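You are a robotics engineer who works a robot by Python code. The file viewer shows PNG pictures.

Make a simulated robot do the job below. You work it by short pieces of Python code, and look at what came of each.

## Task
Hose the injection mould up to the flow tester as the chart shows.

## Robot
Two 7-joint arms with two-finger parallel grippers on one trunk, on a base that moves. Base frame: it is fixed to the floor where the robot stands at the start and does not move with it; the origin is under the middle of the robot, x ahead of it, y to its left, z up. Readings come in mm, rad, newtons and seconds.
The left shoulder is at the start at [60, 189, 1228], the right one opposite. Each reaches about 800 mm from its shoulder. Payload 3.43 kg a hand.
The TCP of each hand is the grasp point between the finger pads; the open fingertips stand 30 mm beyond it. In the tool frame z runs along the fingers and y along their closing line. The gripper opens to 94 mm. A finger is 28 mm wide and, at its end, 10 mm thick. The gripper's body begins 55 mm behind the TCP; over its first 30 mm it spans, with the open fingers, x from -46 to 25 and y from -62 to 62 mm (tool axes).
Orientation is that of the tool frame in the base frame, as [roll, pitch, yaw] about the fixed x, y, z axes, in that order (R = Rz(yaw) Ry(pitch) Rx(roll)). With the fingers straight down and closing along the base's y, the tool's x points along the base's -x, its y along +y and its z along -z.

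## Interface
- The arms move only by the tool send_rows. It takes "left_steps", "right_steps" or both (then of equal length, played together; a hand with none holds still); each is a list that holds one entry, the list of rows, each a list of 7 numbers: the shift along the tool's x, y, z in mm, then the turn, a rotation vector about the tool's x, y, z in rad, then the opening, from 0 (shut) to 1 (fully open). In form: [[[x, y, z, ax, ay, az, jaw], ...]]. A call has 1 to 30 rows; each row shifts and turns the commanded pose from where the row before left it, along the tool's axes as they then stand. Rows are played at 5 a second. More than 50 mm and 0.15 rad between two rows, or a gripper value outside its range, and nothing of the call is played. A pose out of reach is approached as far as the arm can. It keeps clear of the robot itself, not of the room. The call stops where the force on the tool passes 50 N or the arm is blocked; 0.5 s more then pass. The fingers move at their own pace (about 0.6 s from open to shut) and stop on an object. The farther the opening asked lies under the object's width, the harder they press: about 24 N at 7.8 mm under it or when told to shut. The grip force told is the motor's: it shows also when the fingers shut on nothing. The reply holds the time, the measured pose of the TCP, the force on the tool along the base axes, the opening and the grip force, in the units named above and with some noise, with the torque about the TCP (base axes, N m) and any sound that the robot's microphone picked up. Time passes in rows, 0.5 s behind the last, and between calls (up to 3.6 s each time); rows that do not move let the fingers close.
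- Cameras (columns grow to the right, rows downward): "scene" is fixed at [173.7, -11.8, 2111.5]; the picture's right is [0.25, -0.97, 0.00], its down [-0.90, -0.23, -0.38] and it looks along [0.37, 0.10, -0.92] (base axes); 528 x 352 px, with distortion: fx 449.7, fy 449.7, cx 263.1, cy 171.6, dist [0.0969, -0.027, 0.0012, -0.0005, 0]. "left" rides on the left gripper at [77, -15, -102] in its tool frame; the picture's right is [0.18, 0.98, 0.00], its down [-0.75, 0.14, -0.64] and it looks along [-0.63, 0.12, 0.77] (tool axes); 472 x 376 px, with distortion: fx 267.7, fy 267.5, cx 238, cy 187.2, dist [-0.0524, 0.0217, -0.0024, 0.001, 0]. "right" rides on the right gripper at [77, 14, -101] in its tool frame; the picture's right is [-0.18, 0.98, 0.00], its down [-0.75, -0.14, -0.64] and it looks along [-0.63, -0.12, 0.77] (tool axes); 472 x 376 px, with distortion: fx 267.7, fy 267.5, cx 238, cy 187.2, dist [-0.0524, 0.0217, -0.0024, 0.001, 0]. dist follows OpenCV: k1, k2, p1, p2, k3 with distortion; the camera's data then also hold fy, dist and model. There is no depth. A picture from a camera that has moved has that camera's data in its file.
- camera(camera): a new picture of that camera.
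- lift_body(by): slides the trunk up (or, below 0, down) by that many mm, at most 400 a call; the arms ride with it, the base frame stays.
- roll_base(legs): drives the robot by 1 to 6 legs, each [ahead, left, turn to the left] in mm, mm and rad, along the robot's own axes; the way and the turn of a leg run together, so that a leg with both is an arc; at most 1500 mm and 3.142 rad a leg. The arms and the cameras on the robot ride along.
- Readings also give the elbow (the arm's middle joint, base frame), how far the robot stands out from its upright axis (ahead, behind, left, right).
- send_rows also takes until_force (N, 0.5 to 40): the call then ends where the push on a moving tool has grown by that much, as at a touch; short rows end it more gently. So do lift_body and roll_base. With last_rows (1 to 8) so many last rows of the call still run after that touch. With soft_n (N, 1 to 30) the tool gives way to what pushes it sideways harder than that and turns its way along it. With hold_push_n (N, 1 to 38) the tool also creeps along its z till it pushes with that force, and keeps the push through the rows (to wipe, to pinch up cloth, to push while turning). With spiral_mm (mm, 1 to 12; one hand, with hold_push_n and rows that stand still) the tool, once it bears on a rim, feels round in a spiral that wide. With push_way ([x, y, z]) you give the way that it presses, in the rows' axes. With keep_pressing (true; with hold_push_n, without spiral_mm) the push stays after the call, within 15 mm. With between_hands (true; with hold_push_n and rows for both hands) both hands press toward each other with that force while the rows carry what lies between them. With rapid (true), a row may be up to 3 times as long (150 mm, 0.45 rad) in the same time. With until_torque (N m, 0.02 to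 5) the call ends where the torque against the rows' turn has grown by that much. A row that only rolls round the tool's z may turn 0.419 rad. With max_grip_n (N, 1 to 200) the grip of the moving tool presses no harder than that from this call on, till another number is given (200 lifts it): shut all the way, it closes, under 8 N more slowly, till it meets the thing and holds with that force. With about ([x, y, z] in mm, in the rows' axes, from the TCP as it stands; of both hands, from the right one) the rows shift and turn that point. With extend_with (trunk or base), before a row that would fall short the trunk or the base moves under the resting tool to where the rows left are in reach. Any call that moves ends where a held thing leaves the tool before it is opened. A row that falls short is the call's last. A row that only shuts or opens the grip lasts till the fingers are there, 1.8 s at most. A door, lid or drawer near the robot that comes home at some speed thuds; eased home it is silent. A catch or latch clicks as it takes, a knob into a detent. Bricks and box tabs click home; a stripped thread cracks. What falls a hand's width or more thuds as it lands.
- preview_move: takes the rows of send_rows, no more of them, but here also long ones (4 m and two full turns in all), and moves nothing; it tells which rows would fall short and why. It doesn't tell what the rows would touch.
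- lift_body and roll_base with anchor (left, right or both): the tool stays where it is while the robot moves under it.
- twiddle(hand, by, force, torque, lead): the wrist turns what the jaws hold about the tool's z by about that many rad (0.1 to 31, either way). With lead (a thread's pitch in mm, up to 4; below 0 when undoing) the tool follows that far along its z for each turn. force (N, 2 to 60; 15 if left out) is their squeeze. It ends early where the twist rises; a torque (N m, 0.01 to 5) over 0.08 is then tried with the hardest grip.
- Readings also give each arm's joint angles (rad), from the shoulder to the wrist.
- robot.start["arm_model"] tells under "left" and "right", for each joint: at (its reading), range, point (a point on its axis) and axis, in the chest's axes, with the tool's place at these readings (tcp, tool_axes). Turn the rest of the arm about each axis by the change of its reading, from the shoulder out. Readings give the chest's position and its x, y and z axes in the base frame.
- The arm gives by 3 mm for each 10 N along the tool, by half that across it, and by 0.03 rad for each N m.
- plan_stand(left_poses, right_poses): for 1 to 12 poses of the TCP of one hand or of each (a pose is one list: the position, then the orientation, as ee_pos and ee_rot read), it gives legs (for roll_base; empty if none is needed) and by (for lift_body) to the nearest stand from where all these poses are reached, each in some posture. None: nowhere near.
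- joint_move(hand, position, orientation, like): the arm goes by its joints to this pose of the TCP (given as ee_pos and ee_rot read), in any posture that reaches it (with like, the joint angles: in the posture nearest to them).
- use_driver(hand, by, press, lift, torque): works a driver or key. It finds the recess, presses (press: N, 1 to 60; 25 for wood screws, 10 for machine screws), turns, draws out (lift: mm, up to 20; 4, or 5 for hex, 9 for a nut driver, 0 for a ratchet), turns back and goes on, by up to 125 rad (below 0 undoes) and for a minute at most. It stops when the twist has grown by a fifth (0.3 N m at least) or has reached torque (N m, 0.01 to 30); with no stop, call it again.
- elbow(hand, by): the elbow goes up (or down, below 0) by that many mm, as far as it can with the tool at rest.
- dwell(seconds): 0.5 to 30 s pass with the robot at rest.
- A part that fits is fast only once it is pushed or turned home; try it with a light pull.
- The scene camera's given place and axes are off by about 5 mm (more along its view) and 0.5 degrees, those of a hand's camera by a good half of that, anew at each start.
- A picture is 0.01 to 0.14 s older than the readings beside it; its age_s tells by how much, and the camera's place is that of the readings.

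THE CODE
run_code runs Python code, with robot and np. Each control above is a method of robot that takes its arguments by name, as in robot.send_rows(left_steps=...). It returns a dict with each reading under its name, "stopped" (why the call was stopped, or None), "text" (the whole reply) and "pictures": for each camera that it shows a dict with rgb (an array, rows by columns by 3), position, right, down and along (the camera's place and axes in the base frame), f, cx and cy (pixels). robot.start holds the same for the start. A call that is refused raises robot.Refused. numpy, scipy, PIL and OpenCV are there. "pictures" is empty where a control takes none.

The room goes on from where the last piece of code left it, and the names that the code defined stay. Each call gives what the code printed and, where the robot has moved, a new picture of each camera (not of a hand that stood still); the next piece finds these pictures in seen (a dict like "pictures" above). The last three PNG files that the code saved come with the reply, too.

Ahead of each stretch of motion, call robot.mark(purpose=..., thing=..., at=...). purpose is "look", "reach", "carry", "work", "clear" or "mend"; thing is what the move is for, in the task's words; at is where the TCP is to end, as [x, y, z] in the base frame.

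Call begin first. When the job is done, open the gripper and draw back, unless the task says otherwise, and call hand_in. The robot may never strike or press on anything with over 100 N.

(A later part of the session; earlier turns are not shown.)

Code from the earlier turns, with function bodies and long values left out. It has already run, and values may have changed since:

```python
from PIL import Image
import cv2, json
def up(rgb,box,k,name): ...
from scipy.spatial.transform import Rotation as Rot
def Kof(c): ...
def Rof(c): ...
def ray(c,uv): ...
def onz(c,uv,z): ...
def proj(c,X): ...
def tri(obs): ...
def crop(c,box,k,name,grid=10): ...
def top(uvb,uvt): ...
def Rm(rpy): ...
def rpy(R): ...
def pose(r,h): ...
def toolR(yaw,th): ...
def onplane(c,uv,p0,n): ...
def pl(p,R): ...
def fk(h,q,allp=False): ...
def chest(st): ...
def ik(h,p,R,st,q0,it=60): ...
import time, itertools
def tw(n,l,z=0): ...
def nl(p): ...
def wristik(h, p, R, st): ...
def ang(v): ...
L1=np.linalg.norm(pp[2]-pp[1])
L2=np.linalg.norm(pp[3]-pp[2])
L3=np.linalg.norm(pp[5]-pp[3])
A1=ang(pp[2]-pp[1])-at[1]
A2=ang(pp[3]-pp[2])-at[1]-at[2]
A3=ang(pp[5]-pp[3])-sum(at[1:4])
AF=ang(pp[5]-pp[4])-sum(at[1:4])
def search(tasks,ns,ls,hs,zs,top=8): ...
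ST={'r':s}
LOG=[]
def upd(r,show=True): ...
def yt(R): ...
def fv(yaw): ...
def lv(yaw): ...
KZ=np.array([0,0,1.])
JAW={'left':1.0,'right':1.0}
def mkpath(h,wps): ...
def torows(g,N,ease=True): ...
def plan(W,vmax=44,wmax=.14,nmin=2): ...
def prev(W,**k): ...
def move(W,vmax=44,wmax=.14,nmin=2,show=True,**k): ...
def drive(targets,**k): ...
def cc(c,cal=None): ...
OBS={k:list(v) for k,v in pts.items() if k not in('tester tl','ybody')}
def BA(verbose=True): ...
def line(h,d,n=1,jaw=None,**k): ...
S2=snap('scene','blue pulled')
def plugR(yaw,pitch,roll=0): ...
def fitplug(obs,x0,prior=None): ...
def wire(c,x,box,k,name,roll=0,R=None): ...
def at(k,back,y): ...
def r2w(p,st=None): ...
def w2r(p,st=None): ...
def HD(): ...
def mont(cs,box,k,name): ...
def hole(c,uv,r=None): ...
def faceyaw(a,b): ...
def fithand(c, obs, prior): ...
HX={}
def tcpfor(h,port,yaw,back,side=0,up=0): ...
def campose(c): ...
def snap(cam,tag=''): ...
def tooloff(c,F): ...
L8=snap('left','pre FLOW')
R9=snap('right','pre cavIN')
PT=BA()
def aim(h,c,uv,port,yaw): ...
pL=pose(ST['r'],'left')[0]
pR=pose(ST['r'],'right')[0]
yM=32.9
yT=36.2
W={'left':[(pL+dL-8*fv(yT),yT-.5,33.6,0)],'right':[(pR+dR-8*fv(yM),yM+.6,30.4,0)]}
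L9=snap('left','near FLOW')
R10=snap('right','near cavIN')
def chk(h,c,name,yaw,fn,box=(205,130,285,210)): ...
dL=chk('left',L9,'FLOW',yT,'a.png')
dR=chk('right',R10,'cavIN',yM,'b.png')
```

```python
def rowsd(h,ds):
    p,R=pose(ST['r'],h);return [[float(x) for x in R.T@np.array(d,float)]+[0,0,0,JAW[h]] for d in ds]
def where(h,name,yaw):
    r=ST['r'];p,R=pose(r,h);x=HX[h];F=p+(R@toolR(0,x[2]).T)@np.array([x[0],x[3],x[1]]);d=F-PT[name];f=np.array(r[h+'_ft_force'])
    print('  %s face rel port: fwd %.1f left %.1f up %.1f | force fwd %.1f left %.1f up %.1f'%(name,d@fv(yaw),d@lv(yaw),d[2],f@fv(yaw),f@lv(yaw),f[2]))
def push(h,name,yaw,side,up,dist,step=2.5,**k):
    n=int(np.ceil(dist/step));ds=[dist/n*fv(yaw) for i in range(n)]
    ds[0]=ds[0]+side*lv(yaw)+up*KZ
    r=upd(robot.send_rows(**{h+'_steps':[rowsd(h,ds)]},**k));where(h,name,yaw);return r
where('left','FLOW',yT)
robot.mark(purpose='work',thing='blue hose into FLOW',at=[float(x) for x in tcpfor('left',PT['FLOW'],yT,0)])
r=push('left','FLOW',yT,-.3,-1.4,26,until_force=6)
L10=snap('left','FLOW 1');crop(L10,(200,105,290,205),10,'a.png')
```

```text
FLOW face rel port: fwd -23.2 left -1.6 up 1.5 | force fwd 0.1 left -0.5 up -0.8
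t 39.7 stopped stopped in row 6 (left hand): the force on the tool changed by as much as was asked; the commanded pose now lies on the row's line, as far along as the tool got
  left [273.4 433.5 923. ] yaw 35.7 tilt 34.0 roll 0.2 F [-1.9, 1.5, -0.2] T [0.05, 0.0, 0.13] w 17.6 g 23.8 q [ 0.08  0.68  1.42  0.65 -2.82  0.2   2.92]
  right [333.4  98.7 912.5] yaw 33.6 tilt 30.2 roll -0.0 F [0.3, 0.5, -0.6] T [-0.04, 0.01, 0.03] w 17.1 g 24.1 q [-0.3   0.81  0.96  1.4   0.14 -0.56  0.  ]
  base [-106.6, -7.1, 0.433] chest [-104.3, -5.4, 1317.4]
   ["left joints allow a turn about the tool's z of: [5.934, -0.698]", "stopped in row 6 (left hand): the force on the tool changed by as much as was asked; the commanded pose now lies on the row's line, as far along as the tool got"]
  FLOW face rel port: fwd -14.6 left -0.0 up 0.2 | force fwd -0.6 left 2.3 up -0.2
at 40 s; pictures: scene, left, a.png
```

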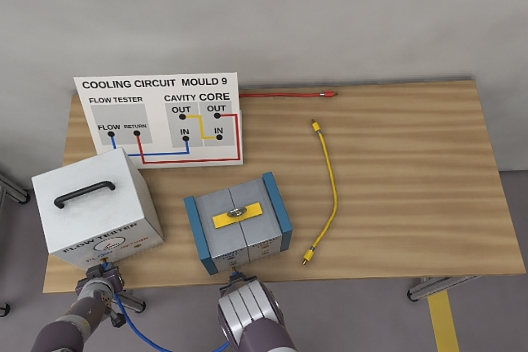

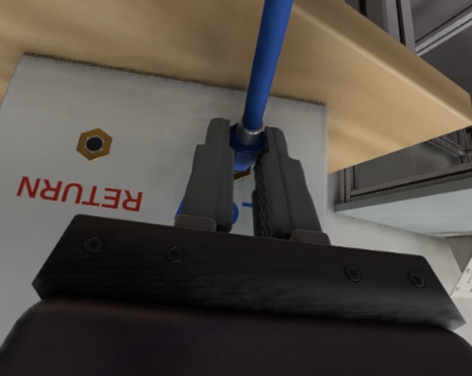

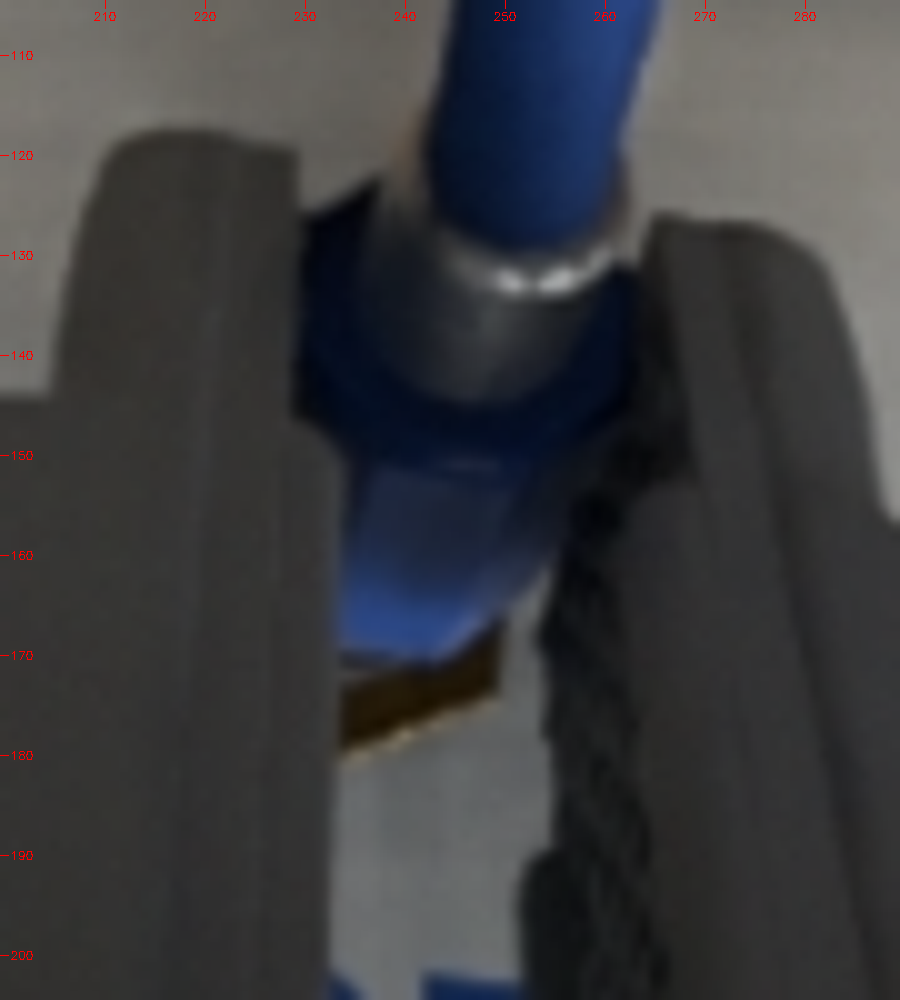

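```python
def off(h,c,name,other,yaw):
    uv=hole(c,proj(cc(c),PT[other]));e=onplane(cc(c),uv,PT[other],fv(yaw))-PT[other];print(other,'seen minus model: left %.1f up %.1f'%(e@lv(yaw),e[2]))
    return aim(h,c,tuple(proj(cc(c),PT[name]+e)),PT[name],yaw)
d=off('left',L10,'FLOW','RET',yT);chk('left',L10,'FLOW',yT,'a.png');print(ST['r']['text'])
```

```text
[ 91.8  144.25] [[93.84, 143.64, 6.9], [93.84, 143.63, 7.07], [93.85, 143.63, 7.22]]
RET seen minus model: left 1.1 up -0.6
left port [308.36 460.42 899.04] tip [311.26 462.89 898.18] to go: fwd -3.8 left -0.3 up 0.9 plug yaw 36.4 pitch 0.4
left port [309.02 459.53 899.65] tip [311.26 462.89 898.18] to go: fwd -3.8 left -1.4 up 1.5 plug yaw 36.4 pitch 0.4
t: 39.7
left_ee_pos: [273.4, 433.5, 923.0]
left_ee_rot: [3.138, 0.593, -2.521]
left_ft_force: [-1.9, 1.5, -0.2]
left_wrist_torque: [0.05, 0.0, 0.13]
left_grip_width: 17.6
left_finger_force: 23.8
left_joint angles: [0.08, 0.682, 1.417, 0.646, -2.82, 0.204, 2.916]
left_elbow: [59.4, 299.4, 1329.0]
right_ee_pos: [333.4, 98.7, 912.5]
right_ee_rot: [-3.141, 0.527, -2.554]
right_ft_force: [0.3, 0.5, -0.6]
right_wrist_torque: [-0.04, 0.01, 0.03]
right_grip_width: 17.1
right_finger_force: 24.1
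right_joint angles: [-0.295, 0.806, 0.958, 1.405, 0.136, -0.557, 0.005]
right_elbow: [225.7, 21.3, 1361.3]
left joints allow a turn about the tool's z of: [5.934, -0.698]
trunk travel left (down, up): [-889.0, 101.0]
robot x, y, heading: [-106.6, -7.1, 0.433]
stands out: [560.0, 262.0, 286.0, 270.0]
chest position: [-104.3, -5.4, 1317.4]
chest axes: [[0.9074, 0.4203, -0.0018], [-0.4203, 0.9074, -0.0008], [0.0013, 0.0015, 1.0]]
stopped in row 6 (left hand): the force on the tool changed by as much as was asked; the commanded pose now lies on the row's line, as far along as the tool got
at 40 s; pictures: a.png
```

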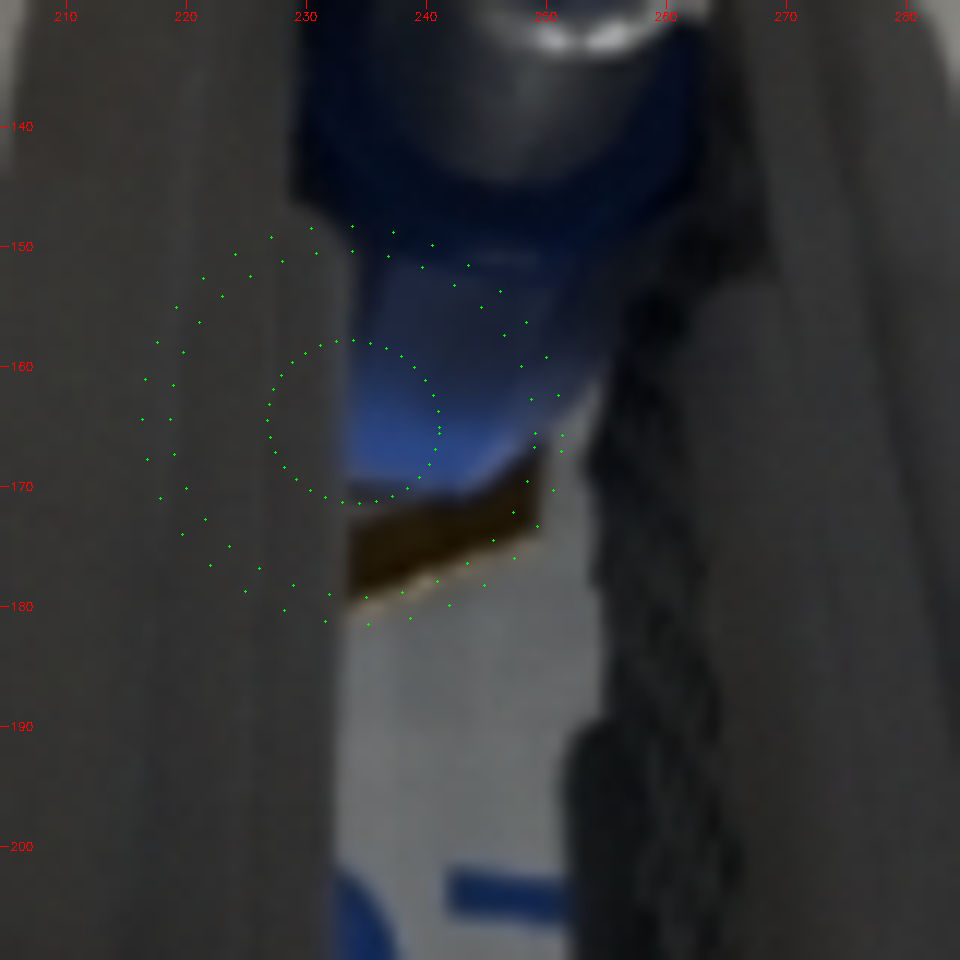

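```python
r=push('left','FLOW',yT,.7,0,21,step=1.5,until_force=22)
L11=snap('left','FLOW 2');d=off('left',L11,'FLOW','RET',yT);chk('left',L11,'FLOW',yT,'a.png',(200,105,290,195))
```

```text
t 42.7 stopped None
  left [282.  439.2 922.2] yaw 35.5 tilt 32.7 roll 0.1 F [-16.7, -8.9, 3.8] T [-0.12, 0.23, 0.09] w 17.3 g 23.9 q [ 0.09  0.73  1.35  0.63 -2.74  0.15  2.83]
  right [331.9  97.1 915.2] yaw 33.6 tilt 30.3 roll -0.0 F [0.3, 0.4, -0.7] T [0.03, 0.01, -0.02] w 17.1 g 24.1 q [-0.29  0.8   0.96  1.41  0.14 -0.55  0.  ]
  base [-106.7, -7.2, 0.433] chest [-106.7, -8.8, 1314.3]
   ["left joints allow a turn about the tool's z of: [5.934, -2.094]"]
  FLOW face rel port: fwd -4.8 left -0.6 up -1.3 | force fwd -18.7 left 2.7 up 3.8
[ 89.59 139.77] [[88.48, 139.18, 7.3], [88.5, 139.17, 7.48], [88.52, 139.17, 7.64]]
RET seen minus model: left -0.7 up -0.3
left port [309.44 458.95 899.36] tip [316.97 465.8  897.93] to go: fwd -10.1 left -1.1 up 1.4 plug yaw 36.5 pitch -0.7
left port [309.02 459.53 899.65] tip [316.97 465.8  897.93] to go: fwd -10.1 left -0.4 up 1.7 plug yaw 36.5 pitch -0.7
at 43 s; pictures: scene, left, a.png
```

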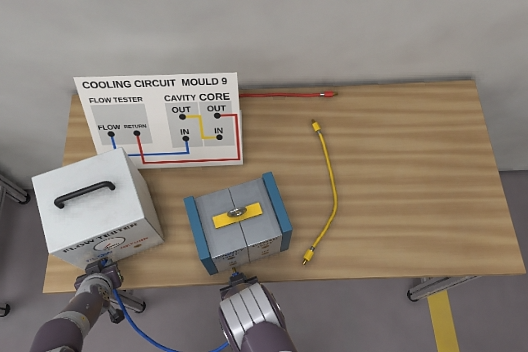

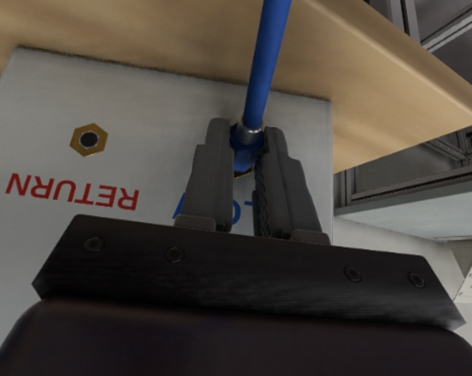

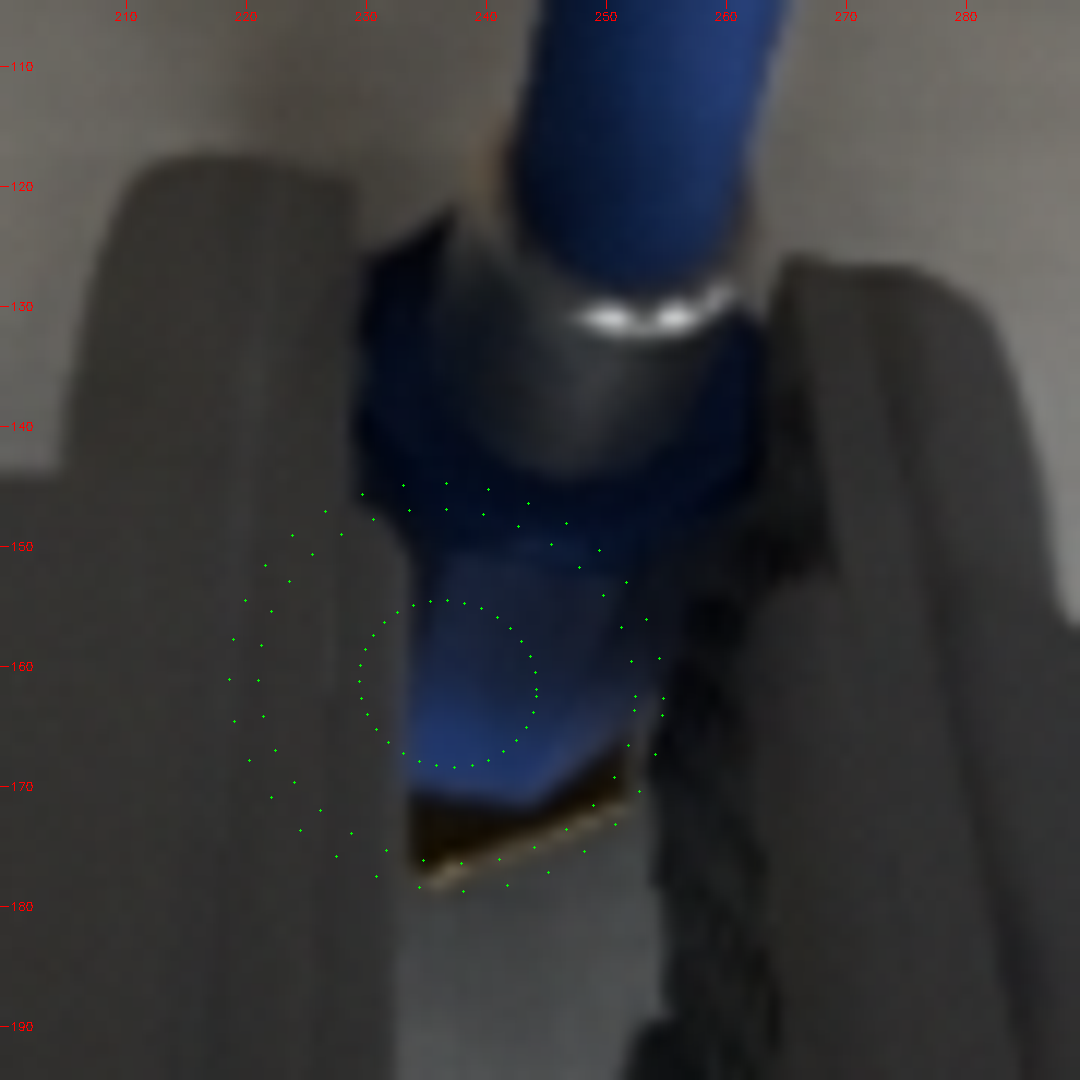

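```python
r=push('left','FLOW',yT,.4,.6,10,step=1.25,until_force=12)
L12=snap('left','FLOW 3');d=off('left',L12,'FLOW','RET',yT);chk('left',L12,'FLOW',yT,'a.png',(200,105,290,195))
```

```text
t 44.6 stopped None
  left [285.5 443.3 923.6] yaw 35.8 tilt 32.0 roll 0.1 F [-22.2, -12.5, 3.1] T [-0.31, 0.52, 0.13] w 17.8 g 24.4 q [ 0.09  0.74  1.31  0.64 -2.65  0.12  2.74]
  right [331.4  96.9 915.5] yaw 33.6 tilt 30.3 roll -0.0 F [0.3, 0.0, -0.7] T [0.01, -0.03, 0.01] w 17.1 g 23.6 q [-0.29  0.78  0.96  1.42  0.14 -0.55  0.  ]
  base [-106.7, -7.2, 0.433] chest [-106.1, -9.3, 1311.6]
   ["left joints allow a turn about the tool's z of: [5.934, -2.443]", 'heard: snap']
  FLOW face rel port: fwd 0.2 left 0.8 up -0.2 | force fwd -25.3 left 3.0 up 3.1
[ 85.   134.78] [[84.42, 135.21, 7.5], [84.45, 135.19, 7.68], [84.46, 135.19, 7.82]]
RET seen minus model: left -0.2 up 0.3
left port [309.15 459.35 899.95] tip [322.64 469.85 897.4 ] to go: fwd -17.1 left -0.5 up 2.6 plug yaw 36.5 pitch -1.6
left port [309.02 459.53 899.65] tip [322.64 469.85 897.4 ] to go: fwd -17.1 left -0.3 up 2.3 plug yaw 36.5 pitch -1.6
at 45 s; pictures: scene, left, a.png
```

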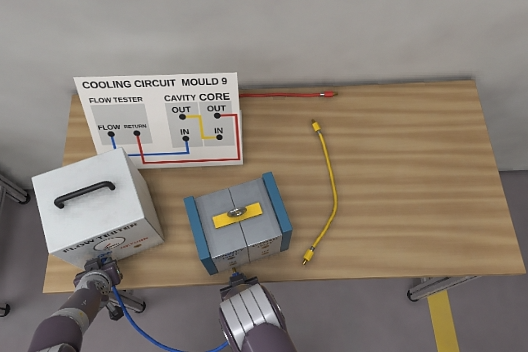

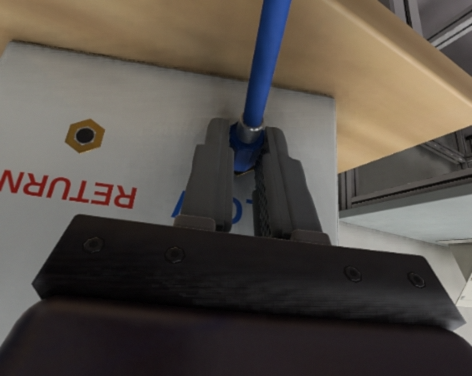

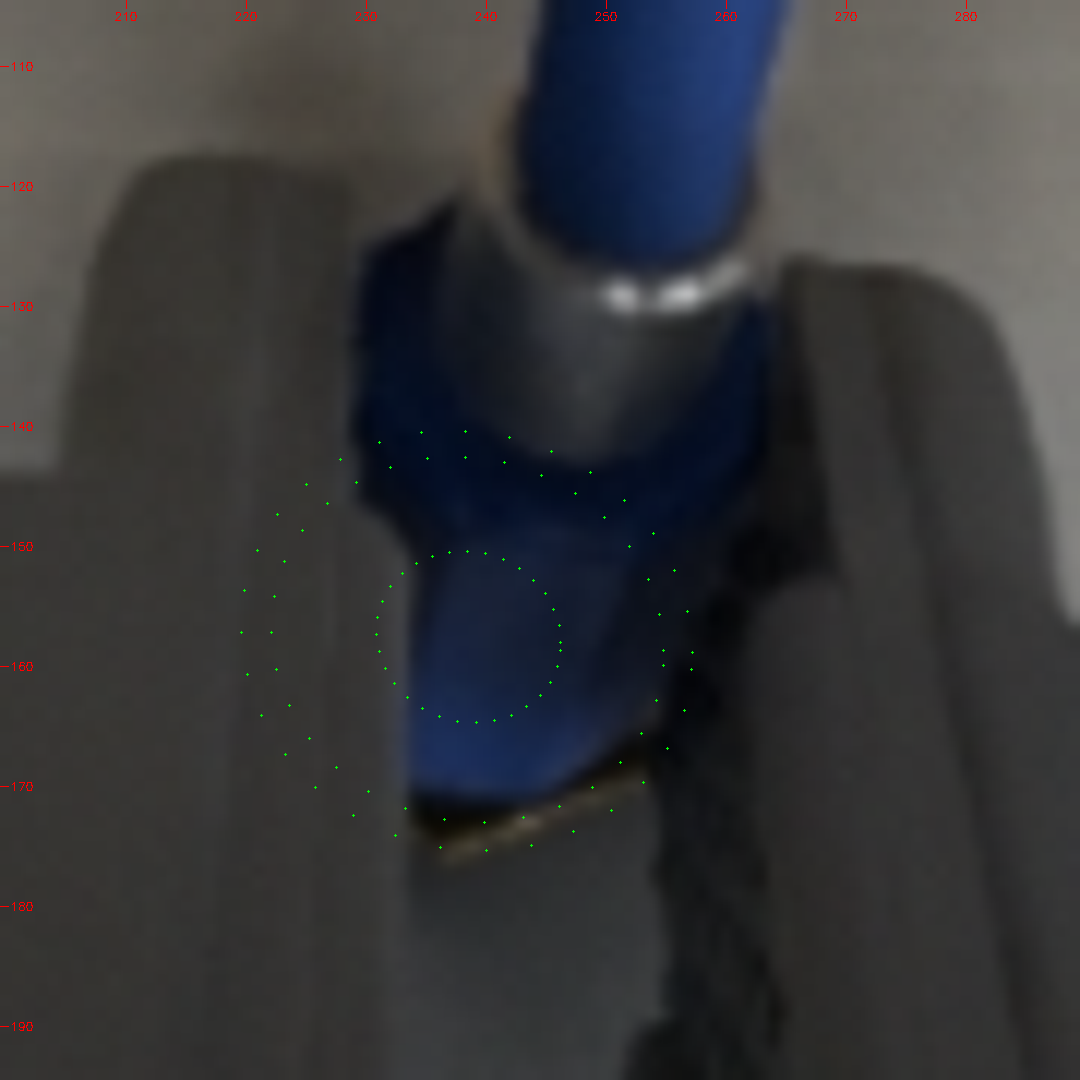

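```python
robot.mark(purpose='work',thing='blue hose at FLOW, light pull',at=[float(x) for x in pose(ST['r'],'left')[0]])
r=upd(robot.send_rows(left_steps=[rowsd('left',[-4.5*fv(yT)]*4+[np.zeros(3)]*2)]));where('left','FLOW',yT)
L13=snap('left','FLOW pull');d=off('left',L13,'FLOW','RET',yT);chk('left',L13,'FLOW',yT,'a.png',(200,105,290,195))
```

```text
t 46.0 stopped None
  left [285.  443.  923.4] yaw 35.8 tilt 33.6 roll 0.1 F [2.8, 2.3, -1.9] T [-0.05, 0.09, 0.11] w 17.3 g 24.2 q [ 0.09  0.66  1.48  0.5  -2.58  0.11  2.67]
  right [333.9  99.3 913.7] yaw 33.7 tilt 30.2 roll -0.0 F [0.1, -0.4, -0.5] T [0.05, -0.02, -0.01] w 17.1 g 24.2 q [-0.3   0.78  0.95  1.44  0.14 -0.56  0.  ]
  base [-106.5, -7.1, 0.431] chest [-102.6, -5.8, 1306.8]
   ["left joints allow a turn about the tool's z of: [5.934, -1.745]"]
  FLOW face rel port: fwd 0.3 left 0.9 up 0.4 | force fwd 3.6 left 0.2 up -1.9
[ 85.98 131.65] [[84.72, 134.06, 7.52], [84.72, 134.06, 7.68], [84.72, 134.06, 7.83]]
RET seen minus model: left -0.3 up 1.6
left port [309.19 459.29 901.25] tip [323.06 469.92 899.88] to go: fwd -17.5 left -0.4 up 1.4 plug yaw 36.5 pitch 0.2
left port [309.02 459.53 899.65] tip [323.06 469.92 899.88] to go: fwd -17.5 left -0.1 up -0.2 plug yaw 36.5 pitch 0.2
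at 46 s; pictures: scene, a.png
```

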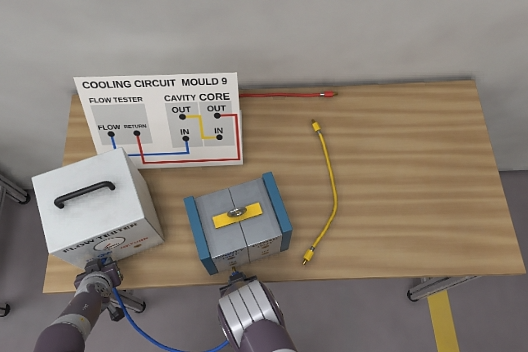

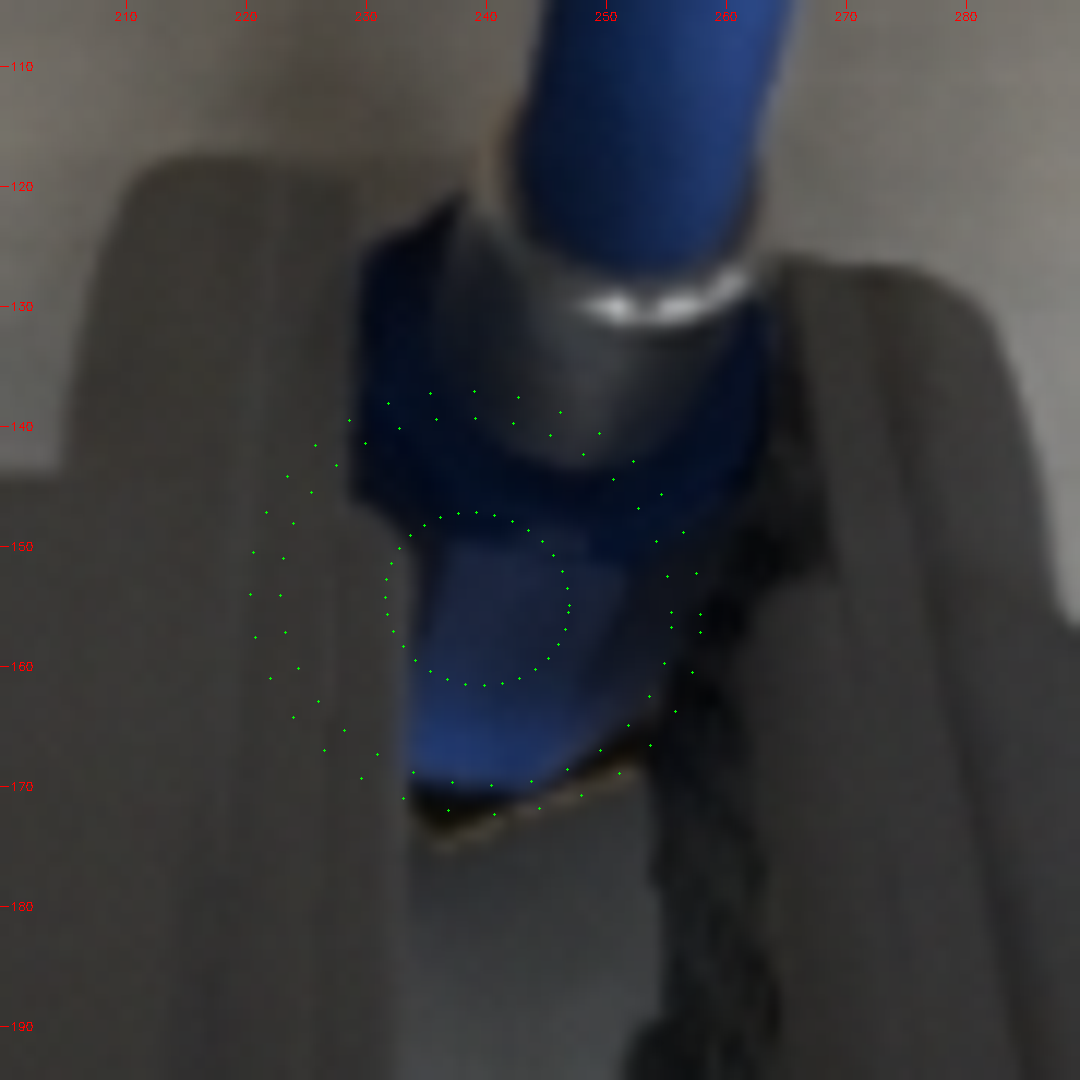

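```python
Sx=snap('scene','yellow')
crop(Sx,(290,240,330,275),20,'a.png',5);crop(Sx,(298,112,338,147),20,'b.png',5)
def guess(c,tip,rear):
    a=onz(cc(c),tip,849.5);b=onz(cc(c),rear,849.5);d=a-b;y=np.degrees(np.arctan2(d[1],d[0]));print(a-16*fv(y),y,np.linalg.norm(d));return np.r_[(a+b)/2+11*fv(y),y,0]
yN=guess(S2,(303.2,263.7),(312.6,246));yF=guess(S2,(310,120.7),(319,135.3))
def gp(x,th=30): return x[:3]-30*fv(x[3])+KZ*24,toolR(x[3],th)
T=[('left',*gp(yN)),('right',*gp(yF))]
for n in (150,200,250,300):
    print('n',n);res=search(T,[n],range(-600,-100,50),range(0,76,15),(1230,1280,1330,1380),3)
```

```text
[449.44 -61.39 849.5 ] 164.61866699639148 56.64728641953196
[864.4    7.71 849.5 ] 41.169504814739255 57.43667853712276
n 150
0.47 (150, -350, 0, 1230, array([0.47, 0.51]))
0.44 (150, -300, 0, 1280, array([0.44, 0.5 ]))
0.41 (150, -300, 0, 1230, array([0.41, 0.64]))
n 200
0.65 (200, -350, 0, 1280, array([0.65, 0.68]))
0.6 (200, -400, 0, 1230, array([0.6 , 0.63]))
0.6 (200, -300, 0, 1330, array([0.6 , 0.67]))
n 250
0.76 (250, -350, 0, 1330, array([0.79, 0.76]))
0.74 (250, -350, 0, 1280, array([0.74, 0.88]))
0.74 (250, -400, 0, 1280, array([0.74, 0.76]))
n 300
0.87 (300, -350, 0, 1330, array([0.87, 0.93]))
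0.82 (300, -300, 0, 1380, array([0.82, 0.89]))
0.81 (300, -300, 0, 1330, array([0.81, 1.02]))
at 46 s; pictures: a.png, b.png
```

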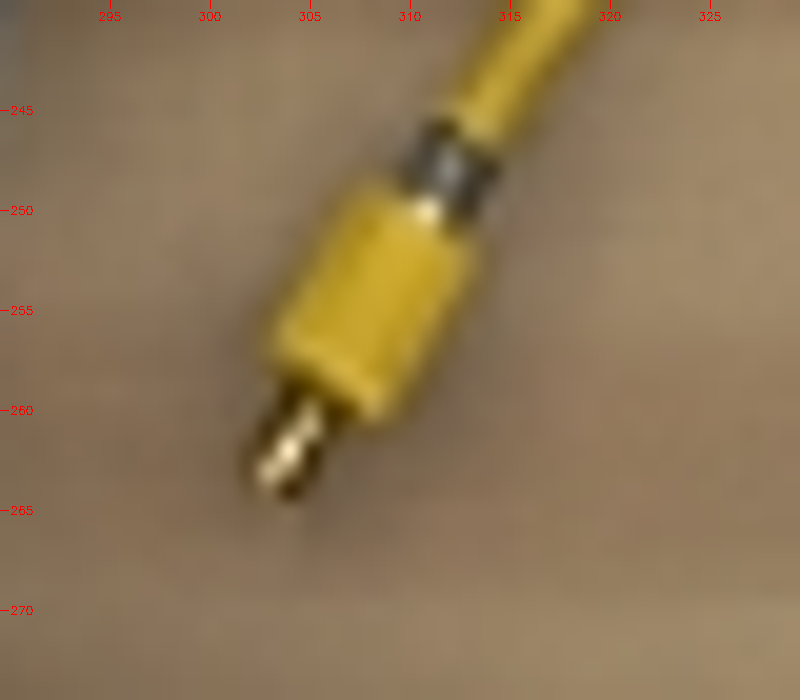

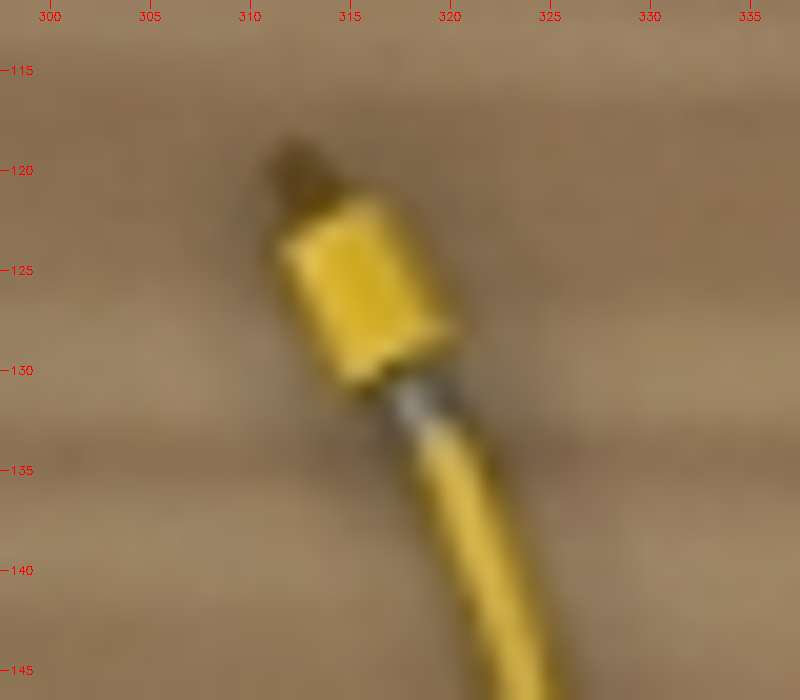

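```python
def wik(h,p,R,st,br):
    c,Rc=chest(st);pt=Rc.T@(np.array(p,float)-c);Rt=Rc.T@R
    W=pt-205*Rt[:,2]; sh=np.array([58.7,187.7 if h=='left' else -189.9,0.5])
    d=W-sh;r=np.hypot(d[0],d[1]);az=np.arctan2(d[1],d[0]);zz=d[2]
    u=np.array([np.cos(az),np.sin(az),0]);v=np.array([-u[1],u[0],0]);k=KZ
    q2=np.linspace(-.31,2.0,70)
    a1=q2+A1;e=np.c_[r-L1*np.sin(a1),zz-L1*np.cos(a1)];D=np.linalg.norm(e,axis=1)
    cs=(D**2-L2**2-L3**2)/(2*L2*L3);ok=np.abs(cs)<=1
    b=np.arccos(np.clip(cs,-1,1));a2=np.arctan2(e[:,0],e[:,1])-np.arctan2(L3*np.sin(b),L2+L3*np.cos(b))
    q3=a2-A2-q2;q4=a2+b-A3-q2-q3;ph=q2+q3+q4+AF
    fa=np.sin(ph)[:,None]*u+np.cos(ph)[:,None]*k;dn=np.cos(ph)[:,None]*u-np.sin(ph)[:,None]*k
    z=Rt[:,2];q6=br*np.arccos(np.clip(fa@z,-1,1));q5=np.arctan2(br*(v@z)*np.ones_like(ph),br*(dn@z))
    ax=np.cos(q5)[:,None]*v-np.sin(q5)[:,None]*dn
    q7=np.arctan2(np.cross(ax,Rt[:,1])@z,ax@Rt[:,1])
    sg=-1 if h=='left' else 1
    m=np.min([q2+.314,q3+.454,1.658-q3,q4-.035,2.566-q4,0.96-q6,q6+2.0,2.86-abs(q5),3.0-abs(q7)],axis=0)
    m=np.minimum(m,2.25-abs(az));m[~ok]=-9
    i=np.argmax(m);return np.array([m[i],-sg*az,q2[i],q3[i],q4[i],sg*q5[i],q6[i],sg*q7[i],r])
for r in (LOG[4],LOG[8],LOG[-1]):
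  for h in ('left','right'):
    st=(*r['chest position'][:2],np.degrees(r['robot x, y, heading'][2]),r['chest position'][2])
    print(h,np.array(r[h+'_joint angles']),wik(h,*pose(r,h),st,np.sign(r[h+'_joint angles'][5])))
def search(tasks,ns,ls,hs,zs,top=8):
    res=[]
    for n,l,hd,z in itertools.product(ns,ls,hs,zs):
        b=tw(n,l);st=(b[0],b[1],hd+17,z);ms=[]
        for h,p,R,br in tasks:
            ms.append(wik(h,p,R,st,br)[0])
            if ms[-1]<-.1:break
        res.append((min(ms),n,l,hd,z,np.round(ms,2)))
    res.sort(key=lambda r:-r[0])
    for r in res[:top]:print(np.round(r[0],2),r[1:])
    return res
yF=guess(Sx,(311.6,118.8),(319.3,133))
T=[('left',*gp(yN,28),1),('right',*gp(yF),-1)]
for n in (150,200,250,300):
    print('n',n);res=search(T,[n],range(-700,-100,50),range(-15,76,15),(1230,1280,1330,1380),3)
```

```text
left [ 0.75  0.36  0.03  2.01  0.    0.74 -0.75] [  0.23   0.75   0.49  -0.21   2.13  -0.     0.73  -0.75 358.63]
right [-0.41  1.14  0.9   0.69 -0.55  0.85  2.73] [  0.19  -0.42   1.26   0.55   1.02  -0.6    0.76   2.81 412.84]
left [-0.47  1.14  0.64  1.2  -0.98  0.54  2.82] [  0.34  -0.46   1.     1.04   0.81  -0.83   0.62   2.63 371.79]
right [ 0.71  0.65  1.29  0.9  -1.33  0.51  2.53] [  0.4    0.71   0.69   1.2    0.99  -1.39   0.5    2.6  342.67]
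left [ 0.09  0.67  1.49  0.5  -2.58  0.11  2.67] [  0.08   0.1    0.69   1.37   0.65  -2.78   0.16   2.86 371.35]
right [-0.29  0.78  0.95  1.45  0.14 -0.56  0.01] [  0.93  -0.3    0.93   0.67   1.64   0.12  -0.62   0.02 293.14]
[871.69   4.94 849.5 ] 38.01182910238389 54.62842118970572
n 150
0.17 (150, -500, 30, 1230, array([0.17, 0.25]))
0.17 (150, -500, 30, 1280, array([0.17, 0.18]))
0.13 (150, -450, 30, 1230, array([0.13, 0.5 ]))
n 200
0.22 (200, -600, 45, 1280, array([0.22, 0.49]))
0.22 (200, -600, 45, 1330, array([0.22, 0.34]))
0.22 (200, -550, 45, 1380, array([0.22, 0.46]))
n 250
0.62 (250, -400, 0, 1280, array([0.69, 0.62]))
0.6 (250, -350, 0, 1330, array([0.6 , 0.73]))
0.6 (250, -250, -15, 1330, array([0.63, 0.6 ]))
n 300
0.83 (300, -350, 0, 1330, array([0.83, 0.89]))
0.82 (300, -300, -15, 1330, array([0.82, 0.84]))
0.81 (300, -400, 15, 1380, array([0.81, 0.85]))
at 46 s; pictures: none, as the robot has not moved
```

```python
r=upd(robot.send_rows(left_steps=[rowsd('left',[-3.5*fv(yT)]*2+[np.zeros(3)]*2)]));where('left','FLOW',yT)
L14=snap('left','FLOW pull2');d=off('left',L14,'FLOW','RET',yT);mont([L13,L14],(205,105,285,195),8,'a.png')
```

```text
t 46.9 stopped None
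  left [286.4 440.9 922.7] yaw 35.6 tilt 34.6 roll 0.2 F [11.6, 9.5, -5.3] T [0.09, -0.12, 0.07] w 17.7 g 24.2 q [ 0.09  0.64  1.55  0.45 -2.61  0.12  2.69]
  right [334.3 100.2 911.6] yaw 33.7 tilt 30.2 roll -0.0 F [-0.1, -0.8, 0.3] T [-0.01, 0.0, -0.01] w 17.1 g 24.2 q [-0.3   0.77  0.95  1.45  0.14 -0.56  0.  ]
  base [-106.6, -7.1, 0.431] chest [-99.9, -4.6, 1306.7]
   ["left joints allow a turn about the tool's z of: [5.934, -1.222]"]
  FLOW face rel port: fwd 0.6 left -1.7 up 0.2 | force fwd 15.0 left 0.8 up -5.3
[ 84.46 134.26] [[85.32, 133.16, 7.52], [85.33, 133.17, 7.69], [85.33, 133.17, 7.84]]
RET seen minus model: left 0.3 up -0.8
left port [308.84 459.78 898.9 ] tip [321.48 470.02 898.81] to go: fwd -16.3 left -0.8 up 0.1 plug yaw 36.5 pitch 1.1
at 47 s; pictures: scene, a.png
```

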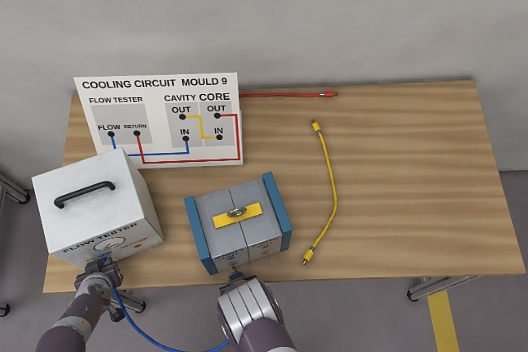

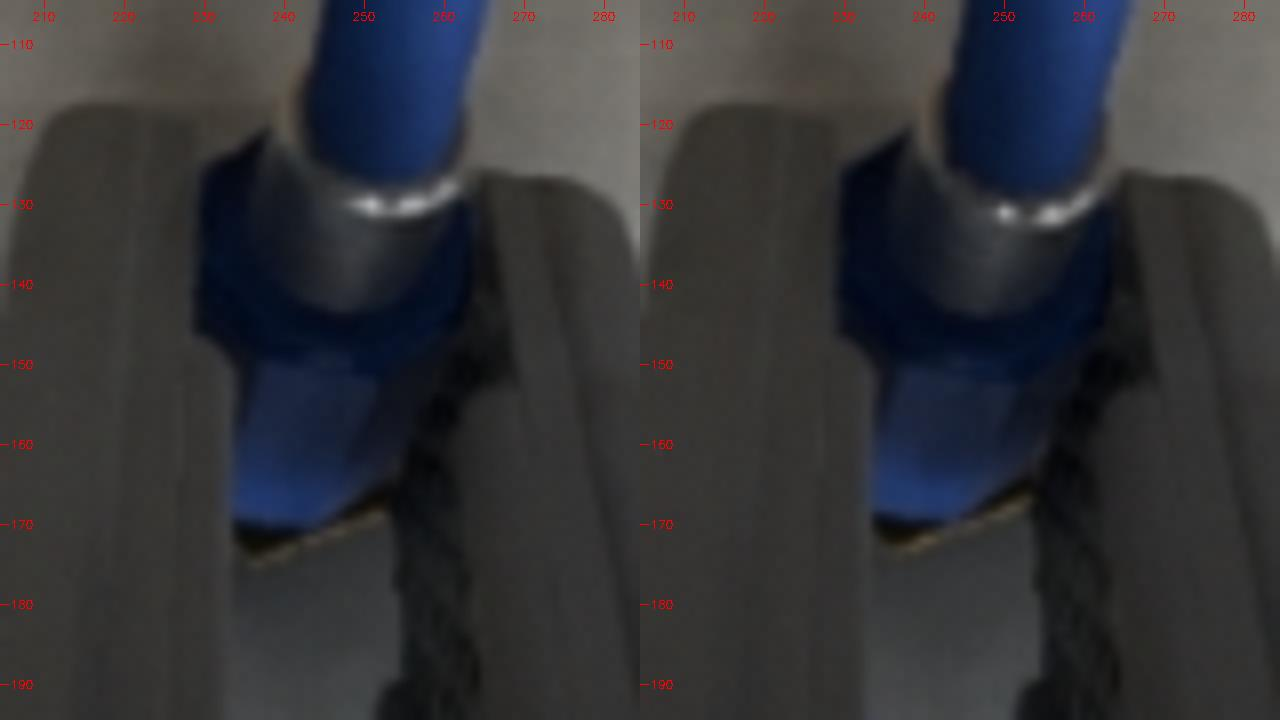

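```python
pL=pose(ST['r'],'left')[0]
robot.mark(purpose='clear',thing='blue hose at FLOW',at=[float(x) for x in pL-55*fv(yT)+KZ*200])
JAW['left']=.42
r=upd(robot.send_rows(left_steps=[rowsd('left',[5*fv(yT),np.zeros(3)])]),False)
pL=pose(ST['r'],'left')[0];print(ST['r']['left_grip_width'],ST['r']['left_ft_force'])
move({'left':[(pL-14*fv(yT)+KZ*45,yT+2,32,.42),(pL-55*fv(yT)-25*lv(yT)+KZ*200,yT+25,24,.42)]})
R11=snap('right','near cavIN 2');d=off('right',R11,'cavIN','coreIN',yM);chk('right',R11,'cavIN',yM,'a.png')
```

```text
39.6 [0.3, 0.5, 0.9]
t 49.7 stopped None
  left [ 254.8  387.7 1123.2] yaw 60.9 tilt 24.0 roll 0.2 F [-0.1, -0.7, 0.4] T [0.03, 0.01, 0.03] w 39.6 g 0.0 q [-0.09  0.55  0.21  1.94 -1.17  0.3   1.82]
  right [334.1  99.6 913.5] yaw 33.6 tilt 30.3 roll -0.1 F [0.6, -0.3, -0.8] T [0.01, -0.02, 0.0] w 17.1 g 23.6 q [-0.3   0.81  0.95  1.42  0.14 -0.56  0.  ]
  base [-106.7, -7.2, 0.433] chest [-103.0, -6.0, 1314.9]
   ["left joints allow a turn about the tool's z of: [4.887, -1.92]"]
[123.14 188.81] [[123.36, 191.31, 5.66], [123.36, 191.3, 5.8], [123.36, 191.29, 5.92]]
coreIN seen minus model: left 0.3 up 2.0
right port [379.18 127.13 891.29] tip [372.16 124.54 890.05] to go: fwd 7.3 left -1.6 up 1.2 plug yaw 32.6 pitch -0.0
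right port [379.33 126.89 889.34] tip [372.16 124.54 890.05] to go: fwd 7.3 left -1.9 up -0.7 plug yaw 32.6 pitch -0.0
at 50 s; pictures: scene, left, a.png
```

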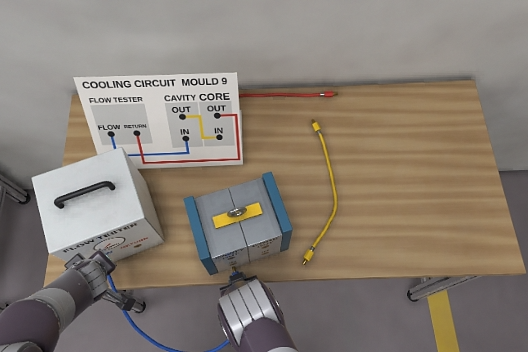

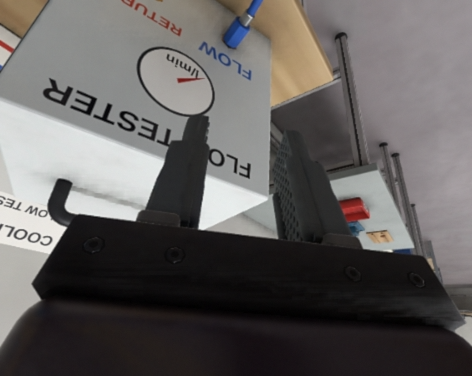

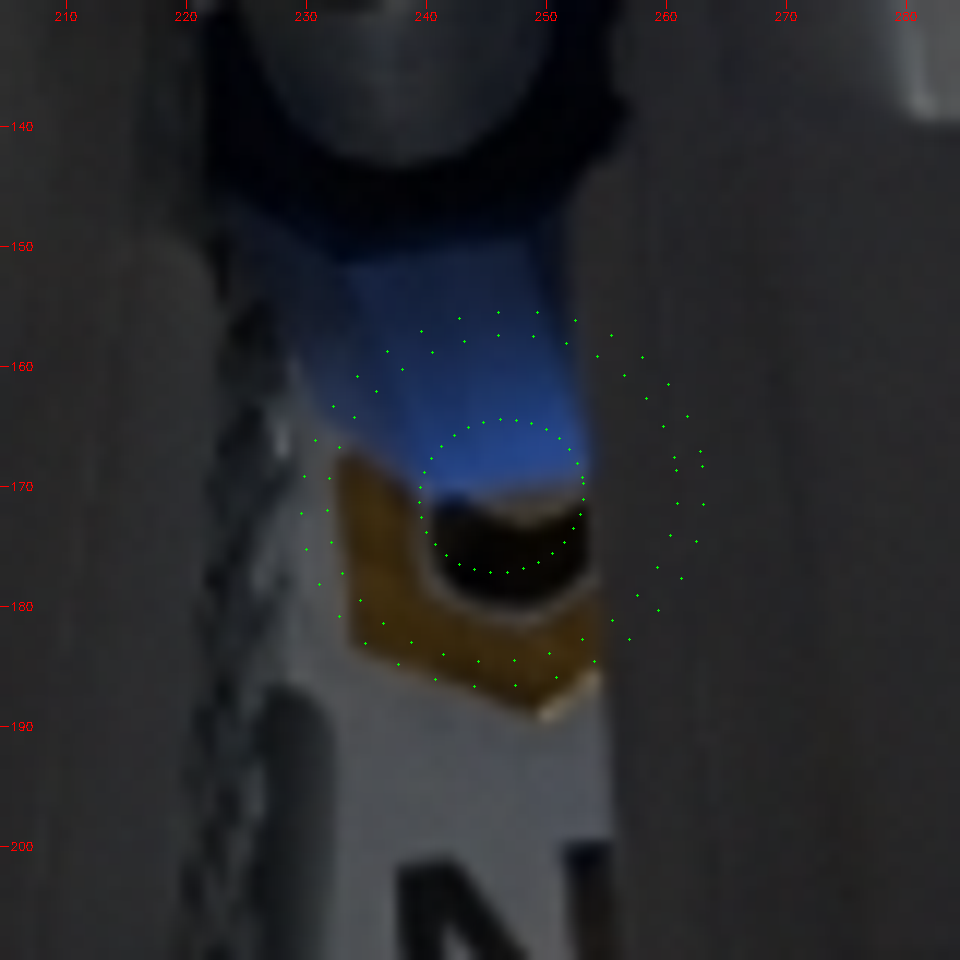

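```python
def depth(h,name,yaw):
    p,R=pose(ST['r'],h);x=HX[h];return (p+(R@toolR(0,x[2]).T)@np.array([x[0],x[3],x[1]])-PT[name])@fv(yaw)
robot.mark(purpose='work',thing='blue hose into CAVITY IN',at=[float(x) for x in tcpfor('right',PT['cavIN'],yM,0)])
r=push('right','cavIN',yM,-1.4,1.3,17.5,until_force=9)
if depth('right','cavIN',yM)>-12.5:
    r=push('right','cavIN',yM,0,0,25,step=2.,until_force=27)
R12=snap('right','cavIN 1');d=off('right',R12,'cavIN','coreIN',yM);chk('right',R12,'cavIN',yM,'a.png',(200,105,290,195))
```

```text
t 51.6 stopped None
  left [ 253.7  387.4 1123.5] yaw 60.9 tilt 24.0 roll 0.2 F [0.6, 0.2, 0.2] T [-0.02, 0.02, 0.02] w 39.6 g 0.0 q [-0.09  0.55  0.2   1.94 -1.16  0.3   1.82]
  right [347.4 104.6 913.6] yaw 33.6 tilt 30.2 roll -0.1 F [-3.2, -3.7, 0.7] T [-0.02, 0.03, -0.07] w 17.1 g 23.9 q [-0.28  0.82  0.91  1.39  0.14 -0.51 -0.01]
  base [-106.7, -7.2, 0.433] chest [-104.1, -6.3, 1314.2]
   ["right joints allow a turn about the tool's z of: [2.967, -2.967]"]
  cavIN face rel port: fwd -9.0 left -1.5 up 0.7 | force fwd -4.7 left -1.4 up 0.7
t 54.5 stopped None
  left [ 252.   385.  1124.7] yaw 61.0 tilt 24.1 roll 0.1 F [0.0, -0.6, 0.3] T [-0.04, -0.05, -0.01] w 39.6 g 0.0 q [-0.09  0.55  0.2   1.94 -1.16  0.3   1.82]
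  right [357.3 111.9 913.7] yaw 33.4 tilt 28.2 roll -0.0 F [-21.7, -14.9, 3.0] T [-0.31, 0.52, -0.19] w 17.7 g 23.6 q [-0.27  0.86  0.86  1.34  0.15 -0.41 -0.03]
  base [-106.7, -7.2, 0.431] chest [-107.5, -7.9, 1315.2]
   ["right joints allow a turn about the tool's z of: [3.491, -2.967]", 'heard: snap']
  cavIN face rel port: fwd 2.4 left -0.8 up -0.3 | force fwd -26.3 left -0.7 up 3.0
[103.63 177.34] [[103.63, 177.45, 6.42], [103.62, 177.41, 6.58], [103.62, 177.39, 6.72]]
coreIN seen minus model: left 0.0 up 0.0
right port [379.33 126.89 889.38] tip [394.74 137.17 888.43] to go: fwd -18.5 left -0.3 up 1.0 plug yaw 32.2 pitch -2.3
right port [379.33 126.89 889.34] tip [394.74 137.17 888.43] to go: fwd -18.5 left -0.3 up 0.9 plug yaw 32.2 pitch -2.3
at 55 s; pictures: scene, right, left, a.png
```

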